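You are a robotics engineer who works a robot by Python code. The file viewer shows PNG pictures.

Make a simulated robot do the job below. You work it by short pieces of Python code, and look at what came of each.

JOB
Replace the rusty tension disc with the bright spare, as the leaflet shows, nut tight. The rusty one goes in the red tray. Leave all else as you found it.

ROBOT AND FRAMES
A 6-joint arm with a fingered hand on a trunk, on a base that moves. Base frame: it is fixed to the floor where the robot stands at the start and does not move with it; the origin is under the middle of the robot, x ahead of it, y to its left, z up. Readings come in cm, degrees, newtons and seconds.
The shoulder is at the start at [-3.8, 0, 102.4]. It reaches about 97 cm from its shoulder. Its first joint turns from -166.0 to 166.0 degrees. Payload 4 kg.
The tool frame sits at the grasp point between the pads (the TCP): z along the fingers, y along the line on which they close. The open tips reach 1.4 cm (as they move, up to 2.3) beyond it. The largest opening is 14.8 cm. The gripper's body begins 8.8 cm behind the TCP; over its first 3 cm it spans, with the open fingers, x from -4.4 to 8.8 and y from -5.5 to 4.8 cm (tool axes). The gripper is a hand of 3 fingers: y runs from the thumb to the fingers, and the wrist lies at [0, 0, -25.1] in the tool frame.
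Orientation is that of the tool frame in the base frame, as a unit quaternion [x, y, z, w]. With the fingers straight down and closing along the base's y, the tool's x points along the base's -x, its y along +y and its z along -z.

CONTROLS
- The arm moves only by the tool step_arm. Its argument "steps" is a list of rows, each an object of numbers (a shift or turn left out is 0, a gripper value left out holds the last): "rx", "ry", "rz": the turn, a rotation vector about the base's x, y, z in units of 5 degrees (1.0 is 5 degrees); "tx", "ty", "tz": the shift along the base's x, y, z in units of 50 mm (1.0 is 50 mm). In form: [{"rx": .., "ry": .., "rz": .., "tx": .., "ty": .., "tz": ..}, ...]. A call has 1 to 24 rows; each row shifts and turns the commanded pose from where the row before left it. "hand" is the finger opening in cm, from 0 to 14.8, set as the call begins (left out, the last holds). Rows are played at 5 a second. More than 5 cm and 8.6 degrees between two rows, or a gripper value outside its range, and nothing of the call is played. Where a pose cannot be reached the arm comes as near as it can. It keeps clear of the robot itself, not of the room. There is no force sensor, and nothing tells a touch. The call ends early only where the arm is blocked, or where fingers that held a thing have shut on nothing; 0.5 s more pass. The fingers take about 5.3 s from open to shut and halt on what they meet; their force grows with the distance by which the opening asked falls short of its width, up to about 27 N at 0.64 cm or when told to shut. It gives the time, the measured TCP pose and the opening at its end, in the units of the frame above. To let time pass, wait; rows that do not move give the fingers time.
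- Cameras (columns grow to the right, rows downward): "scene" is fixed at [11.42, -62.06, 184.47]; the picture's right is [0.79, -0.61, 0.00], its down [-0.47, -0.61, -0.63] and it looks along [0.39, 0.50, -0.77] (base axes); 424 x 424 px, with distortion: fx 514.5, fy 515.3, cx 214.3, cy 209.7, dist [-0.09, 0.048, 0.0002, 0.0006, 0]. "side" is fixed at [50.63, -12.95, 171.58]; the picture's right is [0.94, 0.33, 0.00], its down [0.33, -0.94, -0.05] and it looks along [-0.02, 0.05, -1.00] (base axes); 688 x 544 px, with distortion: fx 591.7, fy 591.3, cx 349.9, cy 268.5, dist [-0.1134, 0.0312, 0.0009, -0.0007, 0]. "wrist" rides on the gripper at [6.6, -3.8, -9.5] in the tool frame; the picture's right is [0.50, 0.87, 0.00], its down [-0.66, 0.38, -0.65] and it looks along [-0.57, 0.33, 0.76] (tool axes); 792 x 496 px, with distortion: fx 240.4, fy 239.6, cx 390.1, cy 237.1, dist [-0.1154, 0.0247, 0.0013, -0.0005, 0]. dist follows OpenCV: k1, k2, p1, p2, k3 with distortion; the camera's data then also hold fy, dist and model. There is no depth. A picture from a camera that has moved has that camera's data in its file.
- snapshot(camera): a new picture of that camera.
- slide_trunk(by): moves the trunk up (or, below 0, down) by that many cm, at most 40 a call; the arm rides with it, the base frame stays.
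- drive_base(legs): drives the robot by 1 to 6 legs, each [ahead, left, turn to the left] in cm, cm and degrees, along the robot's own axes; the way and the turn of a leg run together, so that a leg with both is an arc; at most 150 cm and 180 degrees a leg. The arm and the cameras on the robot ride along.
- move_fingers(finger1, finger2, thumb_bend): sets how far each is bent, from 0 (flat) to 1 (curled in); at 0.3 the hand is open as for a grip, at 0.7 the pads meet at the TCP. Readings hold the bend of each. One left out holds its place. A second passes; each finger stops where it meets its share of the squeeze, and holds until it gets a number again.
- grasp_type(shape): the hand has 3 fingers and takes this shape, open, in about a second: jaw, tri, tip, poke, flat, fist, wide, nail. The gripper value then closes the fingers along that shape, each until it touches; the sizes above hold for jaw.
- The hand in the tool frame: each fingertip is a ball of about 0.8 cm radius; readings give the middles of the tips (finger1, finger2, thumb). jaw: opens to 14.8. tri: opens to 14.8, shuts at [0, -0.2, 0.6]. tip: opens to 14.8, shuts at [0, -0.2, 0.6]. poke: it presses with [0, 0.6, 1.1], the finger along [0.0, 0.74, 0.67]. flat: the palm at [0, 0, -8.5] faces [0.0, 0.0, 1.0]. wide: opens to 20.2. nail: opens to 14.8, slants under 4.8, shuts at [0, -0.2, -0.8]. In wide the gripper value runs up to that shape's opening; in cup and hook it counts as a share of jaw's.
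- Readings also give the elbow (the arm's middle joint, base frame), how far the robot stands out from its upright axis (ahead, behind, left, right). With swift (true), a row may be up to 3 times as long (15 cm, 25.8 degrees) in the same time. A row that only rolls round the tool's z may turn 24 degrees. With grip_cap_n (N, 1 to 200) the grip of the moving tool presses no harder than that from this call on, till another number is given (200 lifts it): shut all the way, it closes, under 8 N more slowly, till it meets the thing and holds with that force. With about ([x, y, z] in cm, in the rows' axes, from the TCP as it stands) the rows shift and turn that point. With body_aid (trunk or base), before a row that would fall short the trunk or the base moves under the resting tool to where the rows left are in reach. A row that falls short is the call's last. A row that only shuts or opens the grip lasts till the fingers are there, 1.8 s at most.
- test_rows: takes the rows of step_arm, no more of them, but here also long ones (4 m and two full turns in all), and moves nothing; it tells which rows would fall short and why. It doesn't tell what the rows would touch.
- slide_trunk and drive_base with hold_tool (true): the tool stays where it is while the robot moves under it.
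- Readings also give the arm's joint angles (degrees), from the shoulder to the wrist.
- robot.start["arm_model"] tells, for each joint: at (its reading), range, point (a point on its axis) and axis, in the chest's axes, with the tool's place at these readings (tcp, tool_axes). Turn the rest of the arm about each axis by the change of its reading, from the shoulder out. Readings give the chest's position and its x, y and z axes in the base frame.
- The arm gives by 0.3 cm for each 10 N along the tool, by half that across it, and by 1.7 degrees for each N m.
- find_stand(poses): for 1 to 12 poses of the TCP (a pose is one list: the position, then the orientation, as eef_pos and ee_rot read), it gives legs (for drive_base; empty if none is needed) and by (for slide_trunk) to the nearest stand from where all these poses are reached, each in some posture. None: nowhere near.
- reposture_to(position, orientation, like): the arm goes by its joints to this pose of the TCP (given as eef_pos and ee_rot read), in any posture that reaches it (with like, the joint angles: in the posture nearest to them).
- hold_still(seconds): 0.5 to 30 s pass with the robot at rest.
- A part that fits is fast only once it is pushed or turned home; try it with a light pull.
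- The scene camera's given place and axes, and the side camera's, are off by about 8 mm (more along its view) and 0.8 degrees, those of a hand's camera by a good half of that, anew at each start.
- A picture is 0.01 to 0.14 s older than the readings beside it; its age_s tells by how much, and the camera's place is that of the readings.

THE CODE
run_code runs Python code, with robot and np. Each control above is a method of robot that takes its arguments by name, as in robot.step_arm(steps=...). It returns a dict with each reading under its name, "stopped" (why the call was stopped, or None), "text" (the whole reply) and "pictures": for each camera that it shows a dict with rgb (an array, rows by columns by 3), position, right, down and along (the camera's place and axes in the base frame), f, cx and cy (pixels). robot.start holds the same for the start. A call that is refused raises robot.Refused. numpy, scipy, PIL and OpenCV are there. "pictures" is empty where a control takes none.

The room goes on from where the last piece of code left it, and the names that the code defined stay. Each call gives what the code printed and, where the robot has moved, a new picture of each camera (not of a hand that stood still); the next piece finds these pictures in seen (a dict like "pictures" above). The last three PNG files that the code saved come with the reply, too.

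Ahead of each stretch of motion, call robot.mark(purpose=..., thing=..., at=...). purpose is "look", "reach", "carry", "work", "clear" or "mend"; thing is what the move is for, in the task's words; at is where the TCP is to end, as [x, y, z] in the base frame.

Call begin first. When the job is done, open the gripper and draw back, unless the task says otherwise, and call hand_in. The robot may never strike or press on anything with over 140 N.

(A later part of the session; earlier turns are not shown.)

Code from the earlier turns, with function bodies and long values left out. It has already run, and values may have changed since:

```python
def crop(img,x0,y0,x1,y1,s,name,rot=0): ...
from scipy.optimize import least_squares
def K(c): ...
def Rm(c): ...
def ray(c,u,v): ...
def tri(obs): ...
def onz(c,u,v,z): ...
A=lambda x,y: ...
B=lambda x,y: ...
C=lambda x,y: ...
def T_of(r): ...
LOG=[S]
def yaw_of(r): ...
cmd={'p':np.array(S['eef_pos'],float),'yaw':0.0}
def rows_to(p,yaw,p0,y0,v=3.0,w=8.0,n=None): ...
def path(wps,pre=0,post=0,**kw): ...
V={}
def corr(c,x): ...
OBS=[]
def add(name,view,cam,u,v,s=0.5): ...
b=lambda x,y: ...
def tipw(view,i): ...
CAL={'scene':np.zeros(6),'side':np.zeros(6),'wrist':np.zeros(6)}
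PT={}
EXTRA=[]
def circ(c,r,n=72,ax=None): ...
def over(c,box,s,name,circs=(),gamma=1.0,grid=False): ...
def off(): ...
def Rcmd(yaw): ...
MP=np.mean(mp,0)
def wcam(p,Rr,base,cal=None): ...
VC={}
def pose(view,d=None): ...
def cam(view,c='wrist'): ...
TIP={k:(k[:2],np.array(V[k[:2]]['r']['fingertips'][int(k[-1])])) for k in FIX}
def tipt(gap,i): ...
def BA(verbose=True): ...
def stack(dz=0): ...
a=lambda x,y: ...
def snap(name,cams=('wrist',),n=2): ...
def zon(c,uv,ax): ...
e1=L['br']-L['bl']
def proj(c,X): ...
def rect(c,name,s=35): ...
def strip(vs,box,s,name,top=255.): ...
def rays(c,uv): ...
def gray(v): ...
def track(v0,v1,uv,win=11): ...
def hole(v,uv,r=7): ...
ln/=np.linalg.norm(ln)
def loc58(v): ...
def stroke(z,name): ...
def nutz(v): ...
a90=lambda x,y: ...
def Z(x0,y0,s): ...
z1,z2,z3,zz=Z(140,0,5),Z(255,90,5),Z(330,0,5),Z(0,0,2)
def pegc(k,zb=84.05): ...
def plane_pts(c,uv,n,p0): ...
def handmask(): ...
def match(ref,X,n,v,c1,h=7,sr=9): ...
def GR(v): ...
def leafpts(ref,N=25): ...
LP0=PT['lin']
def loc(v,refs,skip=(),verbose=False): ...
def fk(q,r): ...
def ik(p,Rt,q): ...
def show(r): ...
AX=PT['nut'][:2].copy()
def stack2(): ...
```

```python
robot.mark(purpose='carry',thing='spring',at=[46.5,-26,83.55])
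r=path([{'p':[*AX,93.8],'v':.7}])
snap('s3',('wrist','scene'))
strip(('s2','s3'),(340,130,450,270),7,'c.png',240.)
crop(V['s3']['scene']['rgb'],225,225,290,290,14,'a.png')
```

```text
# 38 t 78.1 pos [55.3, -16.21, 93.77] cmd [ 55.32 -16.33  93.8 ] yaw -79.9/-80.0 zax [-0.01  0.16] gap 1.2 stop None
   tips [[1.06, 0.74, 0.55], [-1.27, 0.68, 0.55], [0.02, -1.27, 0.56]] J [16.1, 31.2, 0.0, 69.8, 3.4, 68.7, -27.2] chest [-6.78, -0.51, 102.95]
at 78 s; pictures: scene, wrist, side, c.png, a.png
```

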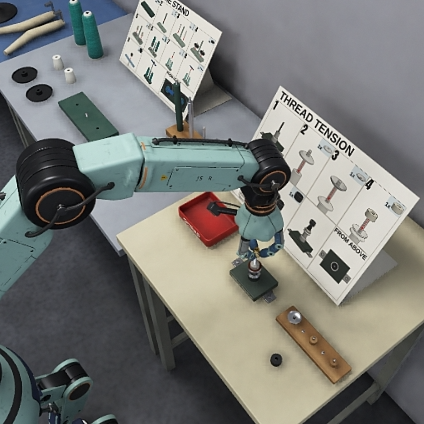

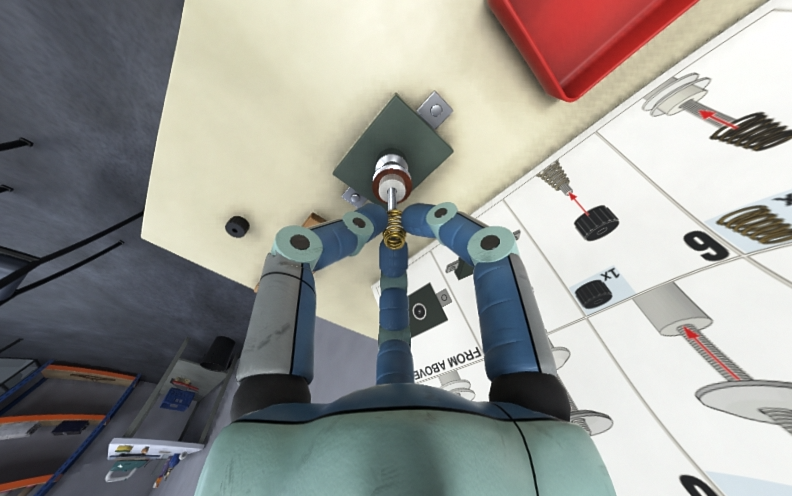

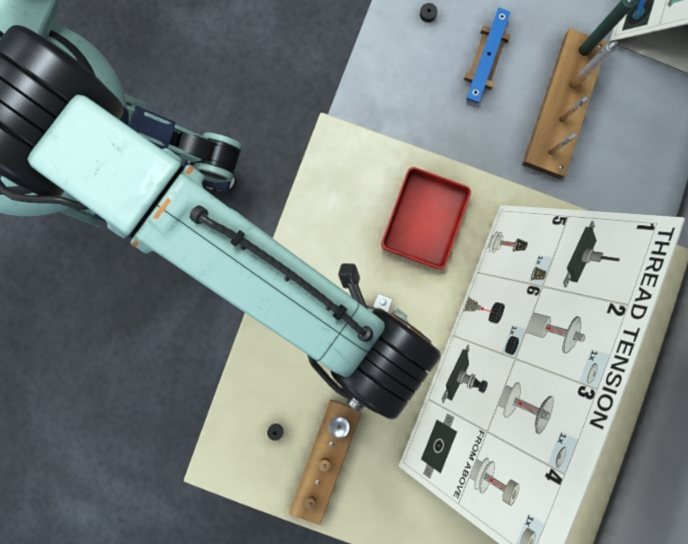

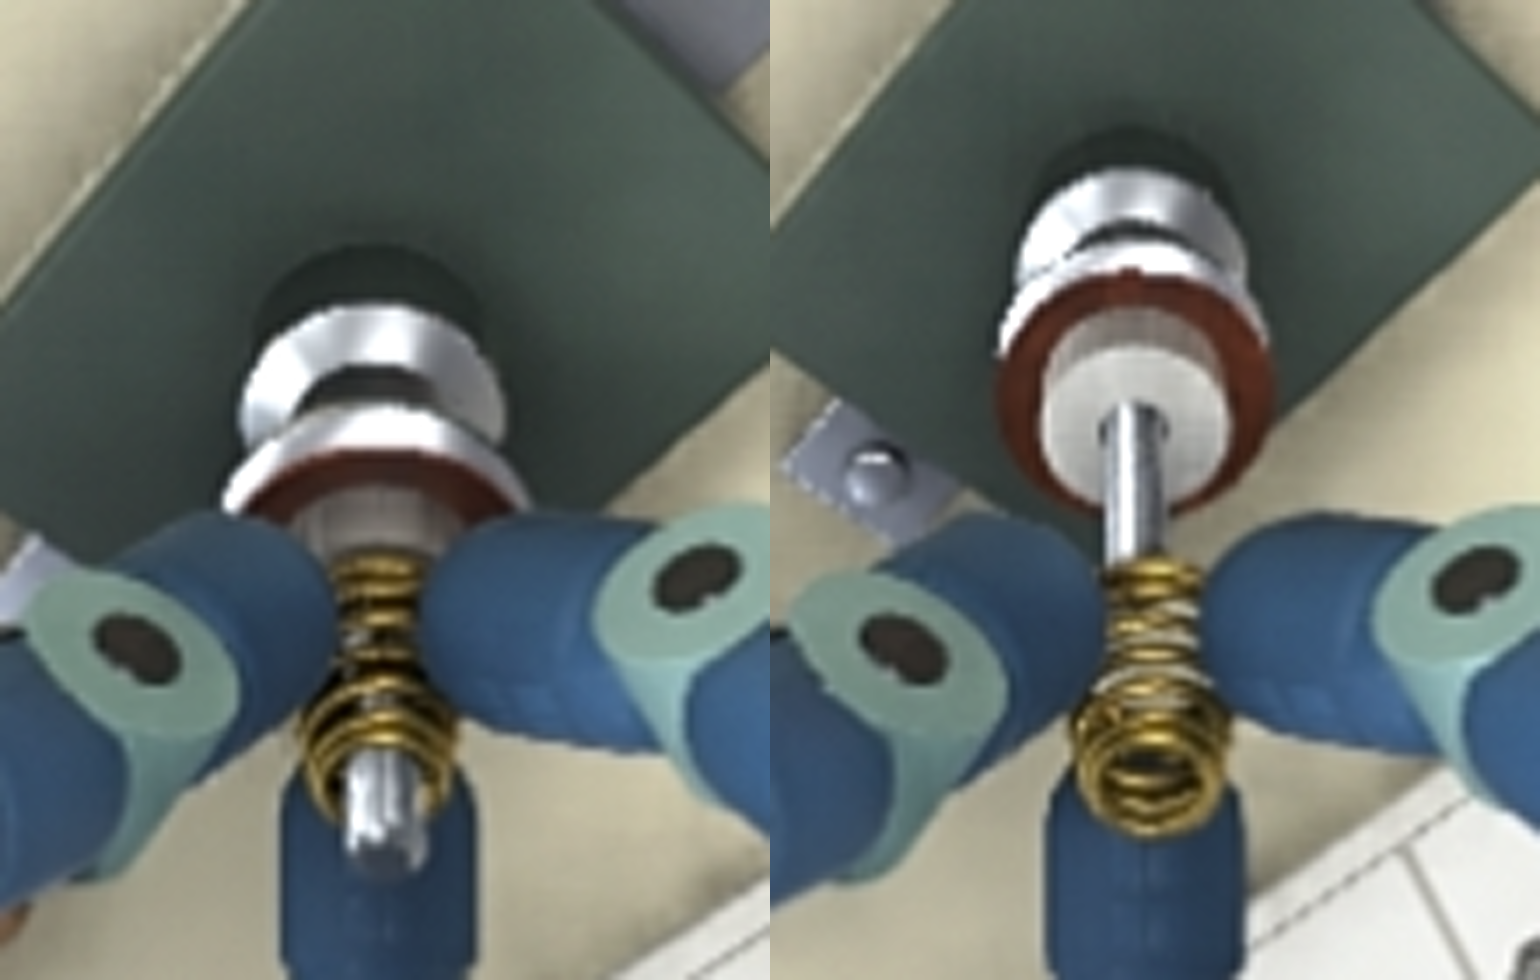

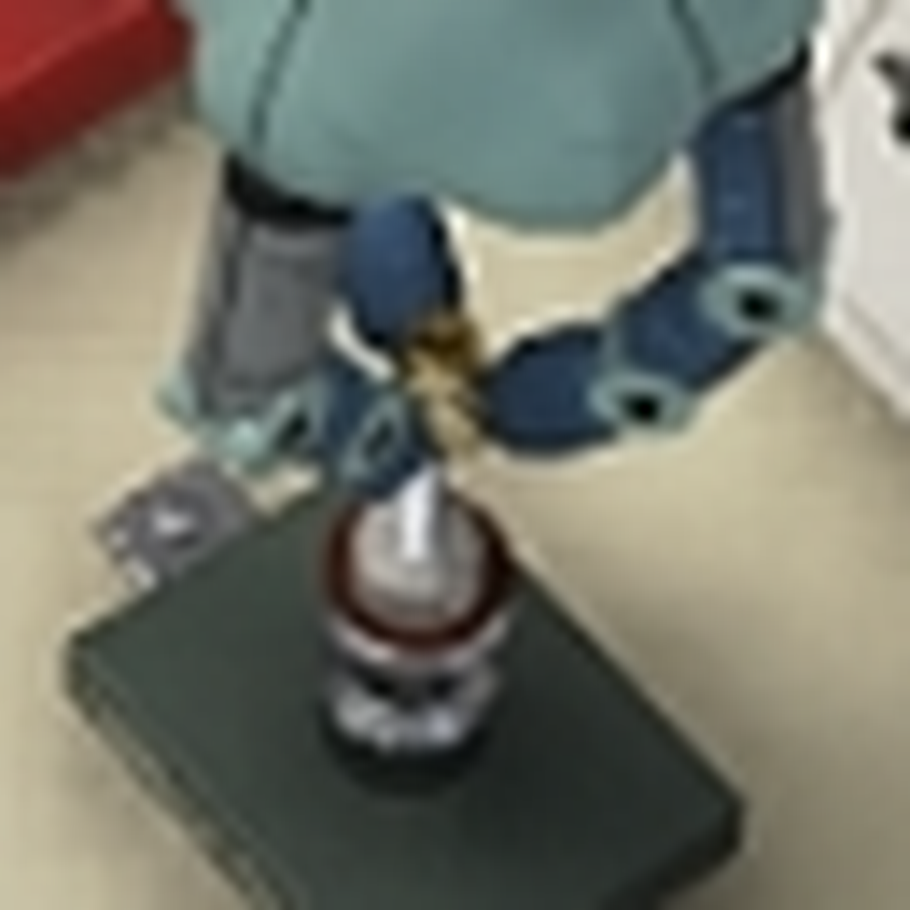

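```python
ct=cam('tool')
def toolz(uv,rad=0):
    e=MP[:2]/np.linalg.norm(MP[:2]);return zon(cam('tool'),uv,e*rad)
print('spring base',toolz((394,209.2),.9),'nut top on table',toolz(hole('w7',(393,236))))
r=path([{'p':[52,-20,93.6],'v':3.5},{'p':[47.2,-25.2,87.5],'v':3.5},{'p':[46.5,-26,84.8],'n':2},{'p':[46.5,-26,83.66],'n':2}])
snap('s4',('wrist','scene'))
strip(('s3','s4'),(340,160,450,270),7,'c.png',240.)
```

```text
spring base [ 0.78 -0.45  1.33] nut top on table [-0.05 -0.08 -0.03]
# 39 t 79.8 pos [46.3, -26.01, 84.91] cmd [ 46.5  -26.    83.66] yaw -79.9/-80.0 zax [-0.01  0.16] gap 0.0 stop stopped in row 7: the held thing left the tool; the commanded pose is now the measured one
   tips [[0.74, 0.43, 0.7], [-0.81, 0.36, 0.66], [-0.04, -0.67, 0.68]] J [28.0, 30.3, 0.0, 88.6, 6.7, 51.7, -42.0] chest [-6.77, -0.52, 102.95]
   !! stopped in row 7: the held thing left the tool; the commanded pose is now the measured one
at 80 s; pictures: scene, wrist, side, c.png
```

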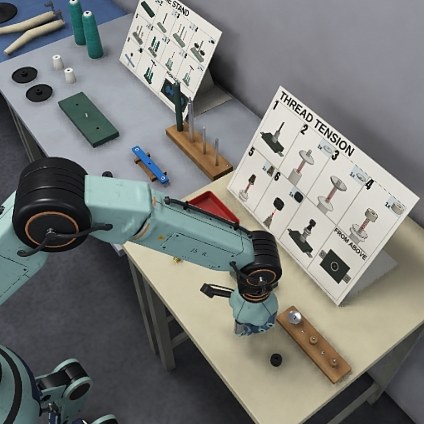

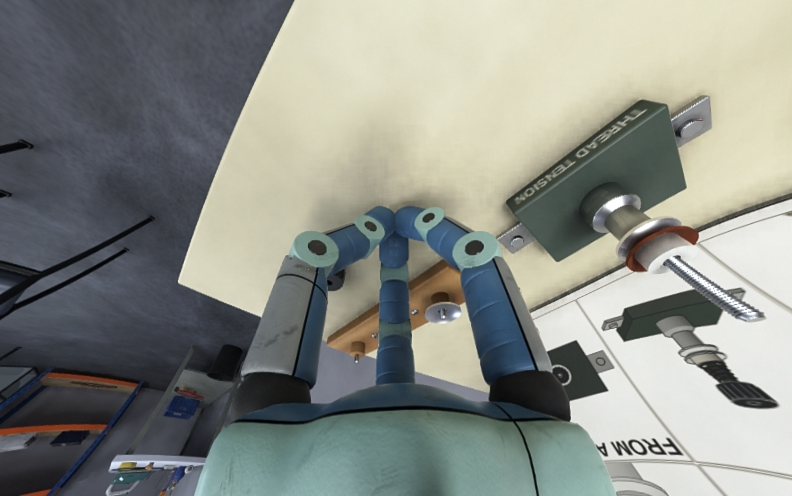

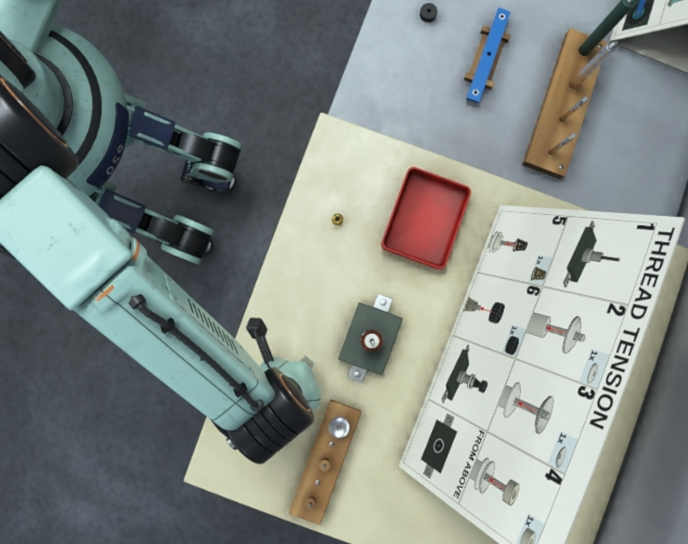

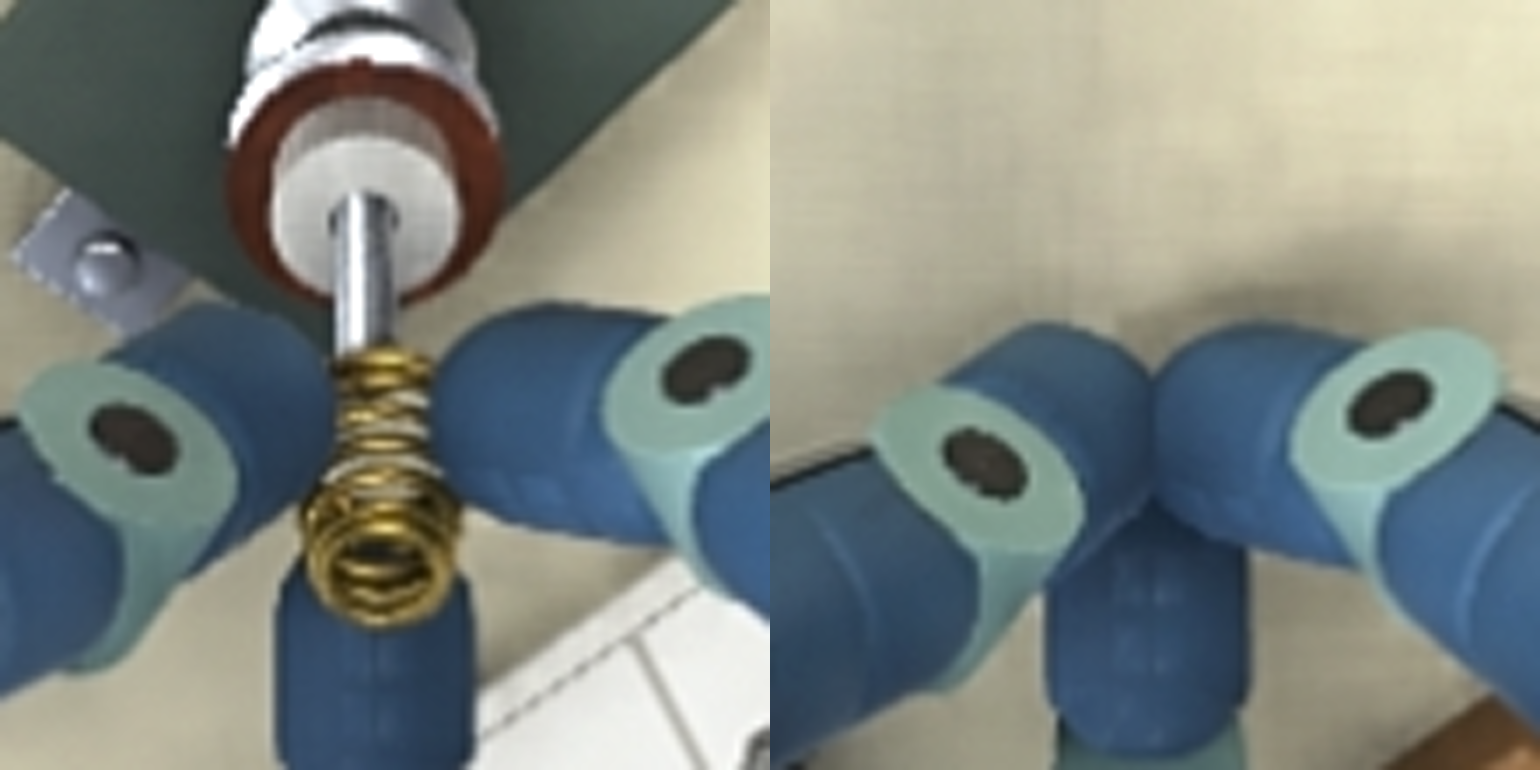

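```python
cmd['p']=np.array(LOG[-1]['eef_pos'])+[0,0,.1];V['s4']['cmd']=(cmd['p'].copy(),cmd['yaw'])
snap('s5',('wrist','scene','side'),n=4)
crop(V['s5']['side']['rgb'],317,199,357,239,20,'a.png')
crop(V['s5']['scene']['rgb'],157,240,197,280,20,'b.png')
print(onz(cam('s5','side'),337,219,82.5))
zs=Z(310,85,8)
for k,uv,s in [('scr1',zs(1081,292),.4),('c_nl',zs(708,165),.8),('c_fl',zs(1234,665),.8),('c_nr',zs(126,860),.8)]: add(k,'s1','wrist',*uv,s)
loc('s4',['w2','w5','w8'],verbose=True)
over(cam('s4'),(570,170,790,340),7,'c.png',stack2()[1:])
```

```text
[44.78 -1.12 82.5 ]
[('c_nl', [0.1, 0.2]), ('L', [0.9, -1.9]), ('L', [0.5, -1.9]), ('L', [0.8, -1.5]), ('L', [0.5, -2.3]), ('L', [0.7, -1.8]), ('L', [0.9, -1.6]), ('L', [-0.3, 0.2]), ('L', [-0.3, 0.2]), ('L', [-0.0, 0.2]), ('L', [-0.4, 0.2]), ('L', [0.0, 0.2]), ('L', [0.2, 0.2]), ('L', [-0.4, 0.1]), ('L', [0.2, 0.3]), ('L', [-0.6, -0.0]), ('L', [0.1, 0.3]), ('L', [0.2, 0.2]), ('L', [-1.9, -0.0]), ('L', [-2.0, -0.1]), ('L', [-2.1, 0.3]), ('L', [-2.0, 0.1]), ('L', [-2.1, 0.3]), ('L', [-1.8, 0.3])]
s4 true [ 46.32 -25.97  85.28] dev [0.02 0.04 0.27 0.26 0.06 0.14] n 24 23 med 0.28 sd [0.03 0.04 0.06]
at 80 s; pictures: a.png, b.png, c.png
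```

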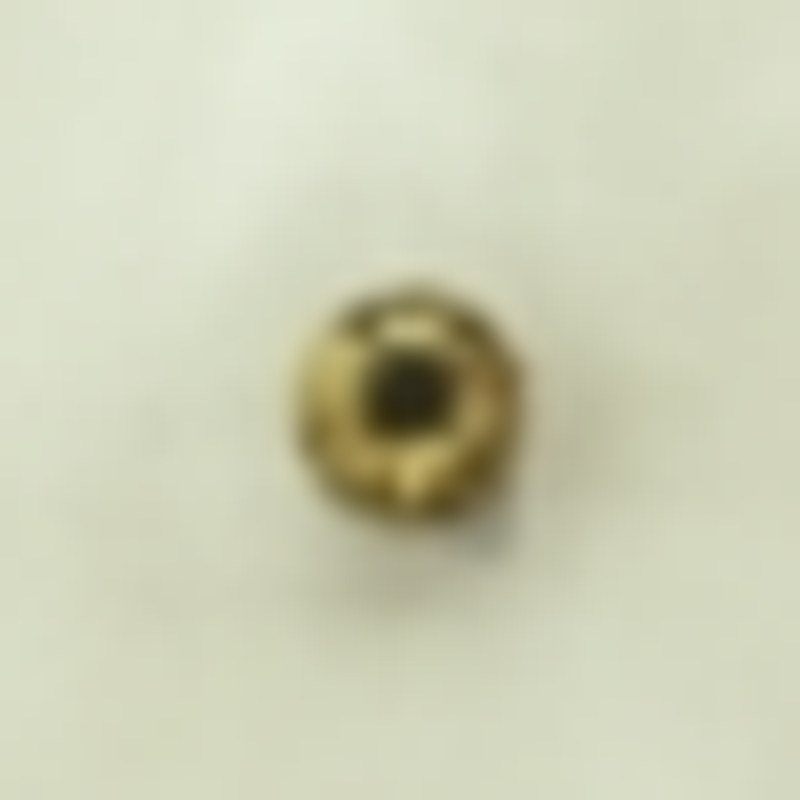

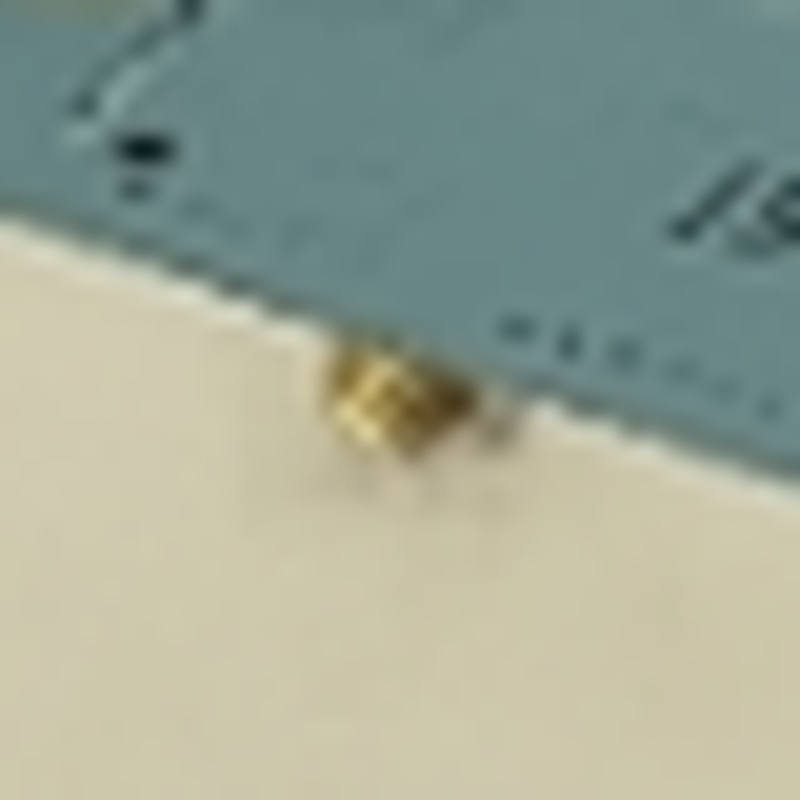

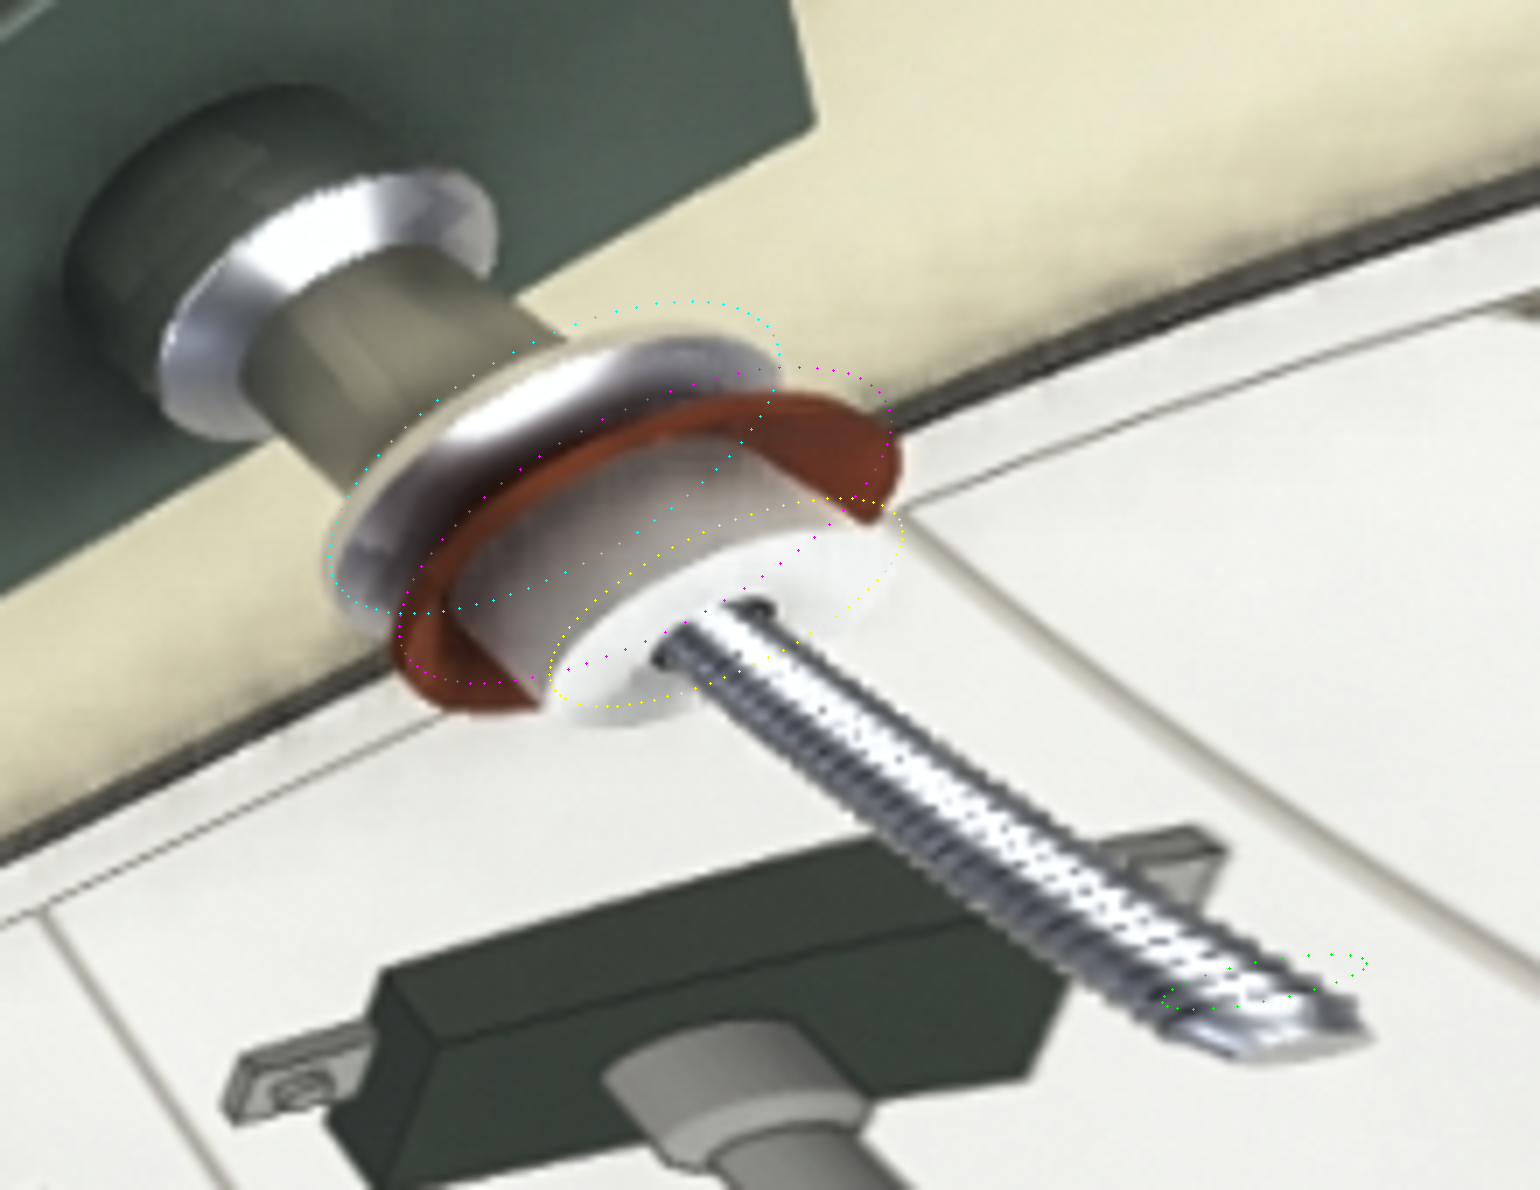

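```python
crop(V['s4']['wrist']['rgb'],490,85,730,275,6,'a.png')
crop(V['s3']['wrist']['rgb'],320,80,470,220,9,'b.png')
crop(V['w8']['wrist']['rgb'],360,90,690,330,5,'c.png')
```

```text
at 80 s; pictures: a.png, b.png, c.png
```

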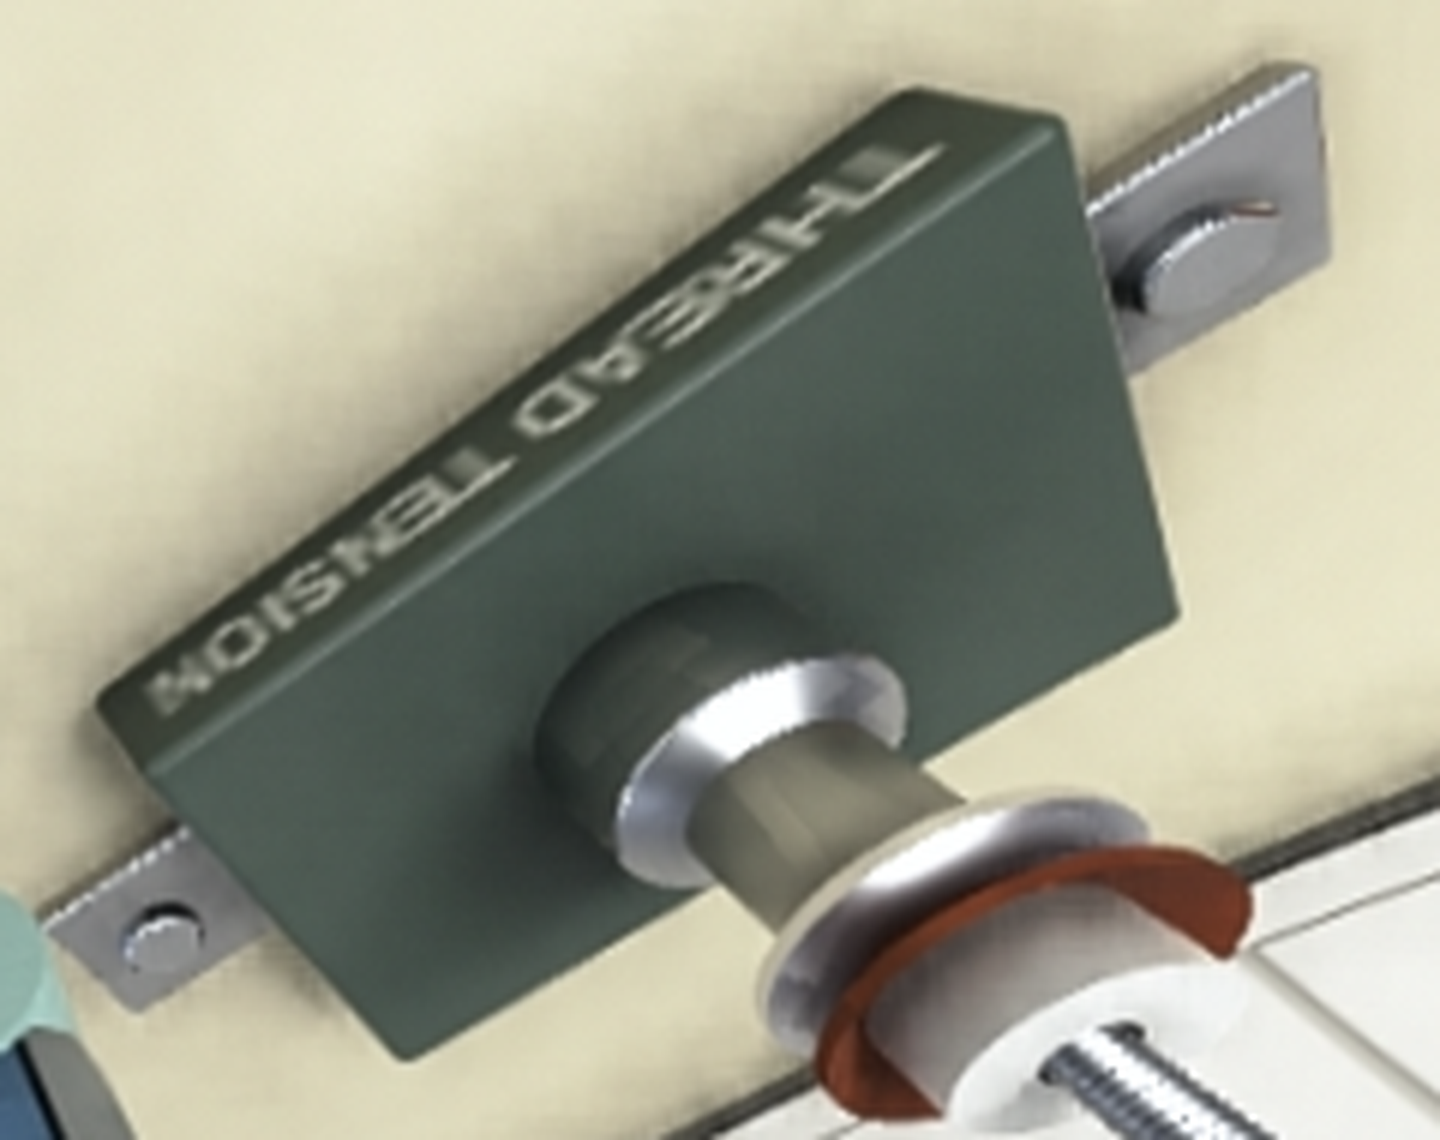

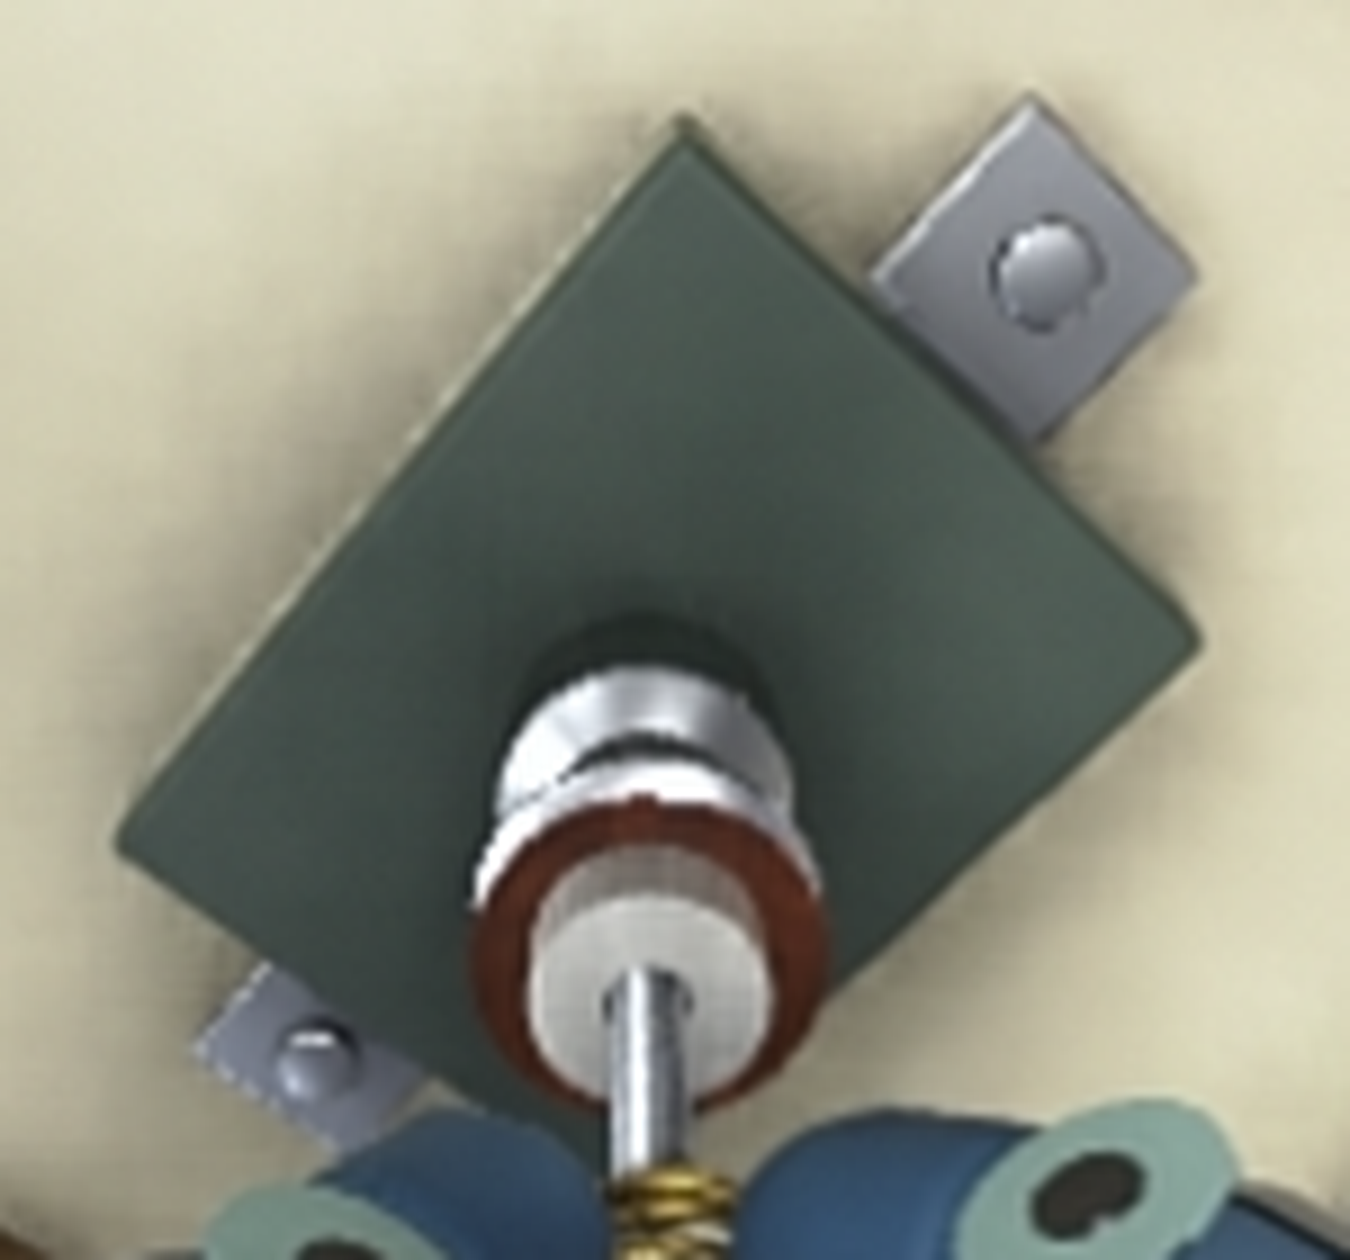

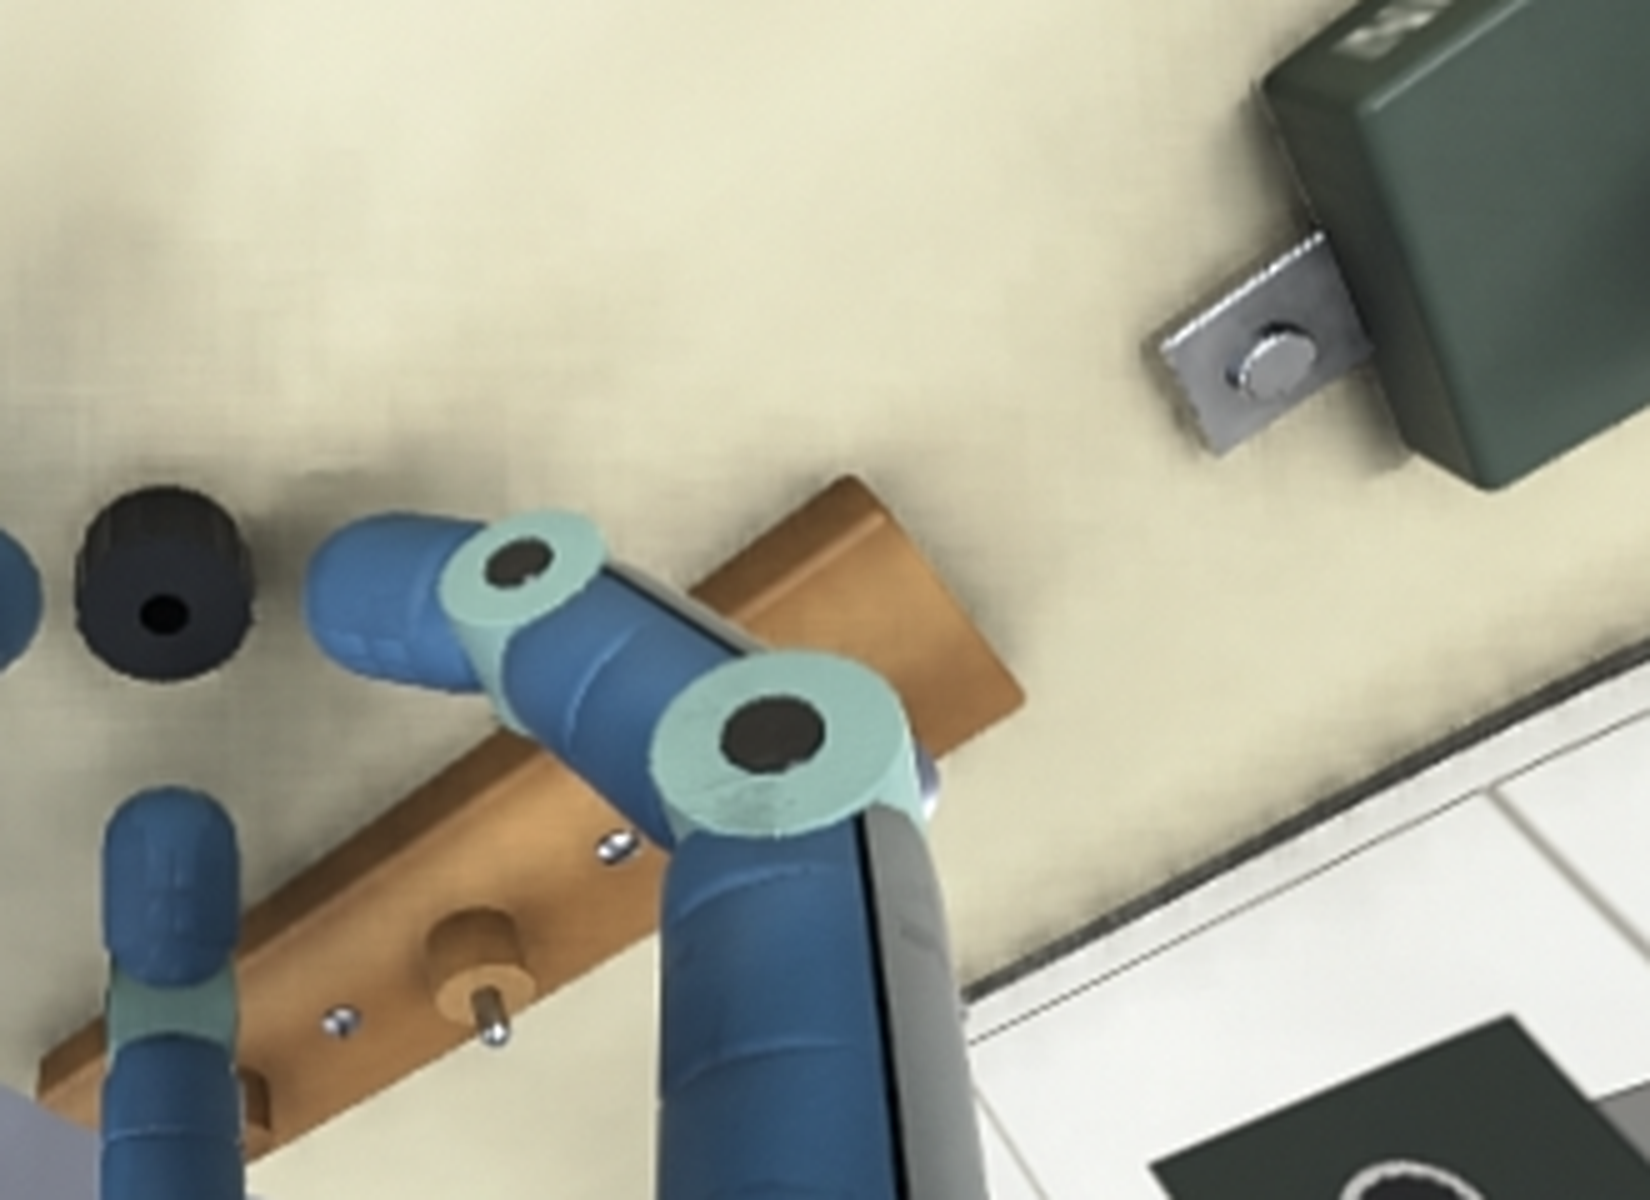

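```python
import time
za,zb,zc=Z(490,85,6),Z(320,80,9),Z(360,90,5)
for k,uv,s in [('scr1',za(1212,268),.6),('scr2',za(163,945),.4),('c_nl',za(1064,120),1),('c_fl',za(1182,618),.8),('c_fr',za(403,1066),.8),('c_nr',za(148,772),.8),('t1n',za(1317,68),.8),('t1f',za(1333,257),.8),('t2f',za(135,1015),.8)]: add(k,'s4','wrist',*uv,s)
for k,uv,s in [('scr1',zb(1049,272),.4),('scr2',zb(315,1066),.4),('c_nl',zb(686,143),.8),('c_fl',zb(1206,646),.8),('c_nr',zb(112,848),.8),('t1n',zb(1033,95),.6),('t1f',zb(1200,277),.6),('t2n',zb(190,1051),.6)]: add(k,'s3','wrist',*uv,s)
for k,uv,s in [('scr2',zc(1277,367),.4),('c_nr',zc(1364,108),.8),('c_fr',zc(1491,493),.8),('b_nl',zc(884,511),.8),('b_fl',zc(1028,701),.8),('b_nr',zc(36,1098),.8),('bs1',zc(619,847),.4),('bs2',zc(340,1022),.4),('peg2',zc(495,1030),.5),('t2n',zc(1160,350),.6),('t2f',zc(1219,458),.6)]: add(k,'w8','wrist',*uv,s)
add('t1n','s1','wrist',*zs(1068,108),.6);add('t1f','s1','wrist',*zs(1237,295),.6)
add('t1n','v4','wrist',*a90(95,142),.6);add('t1n','v5','wrist',*a(934,255),.6);add('t1n','v1','wrist',*a(343,724),.6)
add('t1f','v4','wrist',*a90(218,8),.6);add('t1f','v5','wrist',*a(966,412),.6);add('t1f','v1','wrist',*a(250,657),.6)
add('t2n','v5','wrist',*a(66,586),.6);add('t2f','v5','wrist',*a(139,703),.6);add('t2n','v1','wrist',*a(846,205),.6);add('t2f','v1','wrist',*a(748,100),.6)
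add('t2n','w2','wrist',*z2(1397,222),.6);add('t2f','w2','wrist',*z2(1381,361),.6);add('t2n','w1','wrist',*z1(1373,807),.6);add('t2f','w1','wrist',*z1(1298,897),.6)
OBS[:]=[o for o in OBS if o[0]!='tcorner']
TR=[]
def BA2():
    global ln,LP0
    names=sorted({o[0] for o in OBS if o[0] not in TIP and sum(q[0]==o[0] for q in OBS)>1})
    obs=[o for o in OBS if o[0] in names or o[0] in TIP]
    views=sorted({o[1] for o in obs if o[2]=='wrist'})
    X0=[PT[n] if n in PT else tri([(cam(o[1],o[2]),o[3],o[4]) for o in obs if o[0]==n])[0] for n in names]
    x0=np.concatenate([CAL['scene'],CAL['side'],CAL['wrist'],np.ravel([VC.get(v,np.zeros(6)) for v in views]),np.ravel(X0),np.zeros(6)])
    grp={}
    for o in obs: grp.setdefault((o[1],o[2]),[]).append(o)
    u1=e1/np.linalg.norm(e1);u2=np.cross(ln,u1)
    ci=dict(V['v0']['wrist']);ci['right'],ci['down'],ci['along']=np.eye(3)
    trs=[(a_,b_,rays(ci,ua),ub) for a_,b_,ua,ub in TR]
    def plane(x):
        n=ln+x[-6]*.01*u1+x[-5]*.01*u2;n/=np.linalg.norm(n);return n,LP0+x[-4]*ln
    def unpack(x):
        return {'scene':x[:6],'side':x[6:12],'wrist':x[12:18]},{v:x[18+6*i:24+6*i] for i,v in enumerate(views)},dict(zip(names,x[18+6*len(views):-6].reshape(-1,3)))
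    cache={}
    def vw(v,d,c):
        k=(v,d.tobytes(),c.tobytes())
        if k not in cache:
            ps=pose(v,d);pr,Rr=T_of(V[v]['r']);cache[k]=(ps,wcam(*ps,V[v]['wrist'],c),pr,np.degrees((ps[1]*Rr.inv()).as_rotvec()))
        return cache[k]
    def f(x,rep=False):
        cal,vc,pt=unpack(x);res=[];W={v:vw(v,vc[v],cal['wrist']) for v in views}
        for k,(v,t) in TIP.items(): pt[k]=W[v][0][0]+W[v][0][1].apply(t)
        for (v,c),ol in grp.items():
            cc=W[v][1] if c=='wrist' else corr(V[v][c],cal[c])
            e=proj(cc,[pt[o[0]] for o in ol])-np.array([o[3:5] for o in ol])
            res.append((e/np.array([[o[5]] for o in ol])).ravel())
        n,p0=plane(x);es=[]
        for a_,b_,da,ub in trs:
            ca=W[a_][1];d=da@np.array([ca['right'],ca['down'],ca['along']]);Xq=ca['position']+d*(((p0-ca['position'])@n)/(d@n))[:,None]
            es.append((proj(W[b_][1],Xq)-ub).ravel())
        if es:
            es=np.concatenate(es);res.append(es/.6)
            if rep: print('leaflet n',len(es)//2,'med',np.median(abs(es)))
        res+= [cal['scene']/[.7,.7,1.5,.7,.7,.7],cal['side']/[.7,.7,1.5,.7,.7,.7],cal['wrist']/[.4,.4,1.,.45,.45,.45],x[-6:-3]/5]
        for v in views:
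            res+=[vc[v]/([.09,.09,.09,.2,.2,.25] if v not in('v0','s4','w3') else [.25,.25,.25,.3,.3,.3]),(W[v][0][0]+x[-3:]-W[v][2])/.08,W[v][3]/.12]
        for g in EXTRA: res.append(np.atleast_1d(g(pt)))
        return np.concatenate(res)
    s=least_squares(f,x0,loss='soft_l1',f_scale=1.5,max_nfev=12)
    cal,vc,pt=unpack(s.x);f(s.x,True);CAL.update(cal);VC.update(vc);PT.update(pt);ln,LP0=plane(s.x)
    sdv=np.sqrt(np.diag(np.linalg.inv(s.jac.T@s.jac)));c2,_,p2=unpack(sdv)
    print('cost',s.cost,'plane',s.x[-6:-3],'bias',s.x[-3:],'wrist',cal['wrist'],c2['wrist'])
    return views,names
def tracks(views):
    TR.clear()
    for a_ in views:
        Q=leafpts(a_,12);ca=cam(a_)
        for b_ in views:
            if a_==b_: continue
            cb=cam(b_);ua=[];ub=[]
            for q in Q:
                u=match(a_,q,ln,b_,cb,h=8,sr=8)
                if u is not None: ua.append(proj(ca,q)[0]);ub.append(u)
            if len(ua)>=4: TR.append((a_,b_,np.array(ua),np.array(ub)))
t0=time.time();views,names=BA2();print(time.time()-t0)
tracks([v for v in views if v!='v3']);print(len(TR),time.time()-t0)
```

```text
cost 73.43455907575768 plane [-0. -0. -0.] bias [ 0.   -0.05 -0.17] wrist [-0.15 -0.49 -1.46  0.25 -0.13 -0.18] [0.04 0.07 0.09 0.13 0.11 0.1 ]
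2.155794143676758
46 2.9015207290649414
at 80 s; pictures: none, as the robot has not moved
```

```python
t0=time.time();BA2();tracks([v for v in views if v!='v3']);BA2();print(time.time()-t0)
for v in views: print(v,VC[v],pose(v)[0]-V[v]['r']['eef_pos'])
for n in names: print(n,PT[n])
AX=PT['nut'][:2].copy()
over(cam('s4'),(600,200,780,335),8,'a.png',stack2()[1:])
over(cam('s3'),(360,140,430,260),11,'b.png',stack2()[1:])
over(cam('s1'),(360,160,430,260),11,'c.png',stack2())
```

```text
leaflet n 314 med 0.06098003466604496
cost 101.71459134388857 plane [ 1.22  0.96 -0.27] bias [ 0.   -0.05 -0.17] wrist [-0.16 -0.45 -1.44  0.13 -0.15 -0.2 ] [0.03 0.07 0.08 0.05 0.08 0.09]
leaflet n 330 med 0.050700635345080514
cost 99.65639579106315 plane [ 0.05  0.04 -0.  ] bias [ 0.   -0.05 -0.17] wrist [-0.16 -0.45 -1.44  0.14 -0.15 -0.21] [0.03 0.07 0.08 0.05 0.08 0.09]
11.338086605072021
s1 [-0.06  0.03  0.12  0.11 -0.01  0.25] [-0.04 -0.01  0.18]
s3 [0.   0.06 0.05 0.13 0.01 0.22] [ 0.02 -0.06  0.08]
s4 [ 0.07  0.09  0.09  0.09 -0.05  0.25] [0.07 0.09 0.19]
v0 [-0.07  0.02 -0.02  0.01  0.06  0.05] [-0.07  0.02  0.16]
v1 [ 0.06  0.07  0.01  0.21 -0.06  0.22] [-0.05  0.08  0.19]
v2 [ 0.02 -0.06  0.03  0.22 -0.08  0.18] [0.18 0.11 0.31]
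v3 [ 0.02 -0.09 -0.11  0.15 -0.06  0.18] [-0.02 -0.03  0.24]
v4 [-0.14 -0.08 -0.09 -0.01  0.04 -0.11] [0.03 0.13 0.21]
v5 [ 0.16 -0.15  0.01 -0.04 -0.09 -0.3 ] [0.01 0.03 0.12]
v6 [ 0.12  0.12  0.01  0.23  0.08 -0.21] [-0.06  0.05  0.21]
w1 [-0.13  0.04  0.03  0.05  0.13 -0.29] [-0.02  0.09  0.14]
w2 [ 0.03 -0.07 -0.03  0.09  0.06 -0.52] [-0.    0.08  0.1 ]
w3 [-0.12  0.03 -0.04 -0.07 -0.05 -0.29] [-0.01  0.    0.16]
w8 [-0.05  0.07 -0.04  0.05  0.01  0.28] [0.02 0.1  0.11]
b_fl [ 57.55 -27.    83.14]
b_nl [ 52.72 -26.93  83.13]
b_nr [ 52.42 -44.85  83.12]
bs1 [ 55.02 -32.92  83.27]
bs2 [ 54.92 -38.92  83.27]
c_fl [ 58.79 -12.01  83.53]
c_fr [ 58.65 -20.85  83.53]
c_nl [ 52.   -11.89  83.53]
c_nr [ 51.83 -20.73  83.51]
lin [ 65.68 -32.1   83.32]
nut [ 55.33 -16.38  92.2 ]
peg2 [ 54.99 -35.94  85.1 ]
peg3 [ 54.87 -41.98  85.1 ]
scr1 [ 55.41 -10.65  82.62]
scr2 [ 55.21 -22.1   82.62]
t1f [56.59 -9.72 82.34]
t1n [54.26 -9.69 82.35]
t2f [ 56.36 -23.07  82.35]
t2n [ 54.04 -23.05  82.33]
at 80 s; pictures: a.png, b.png, c.png
```

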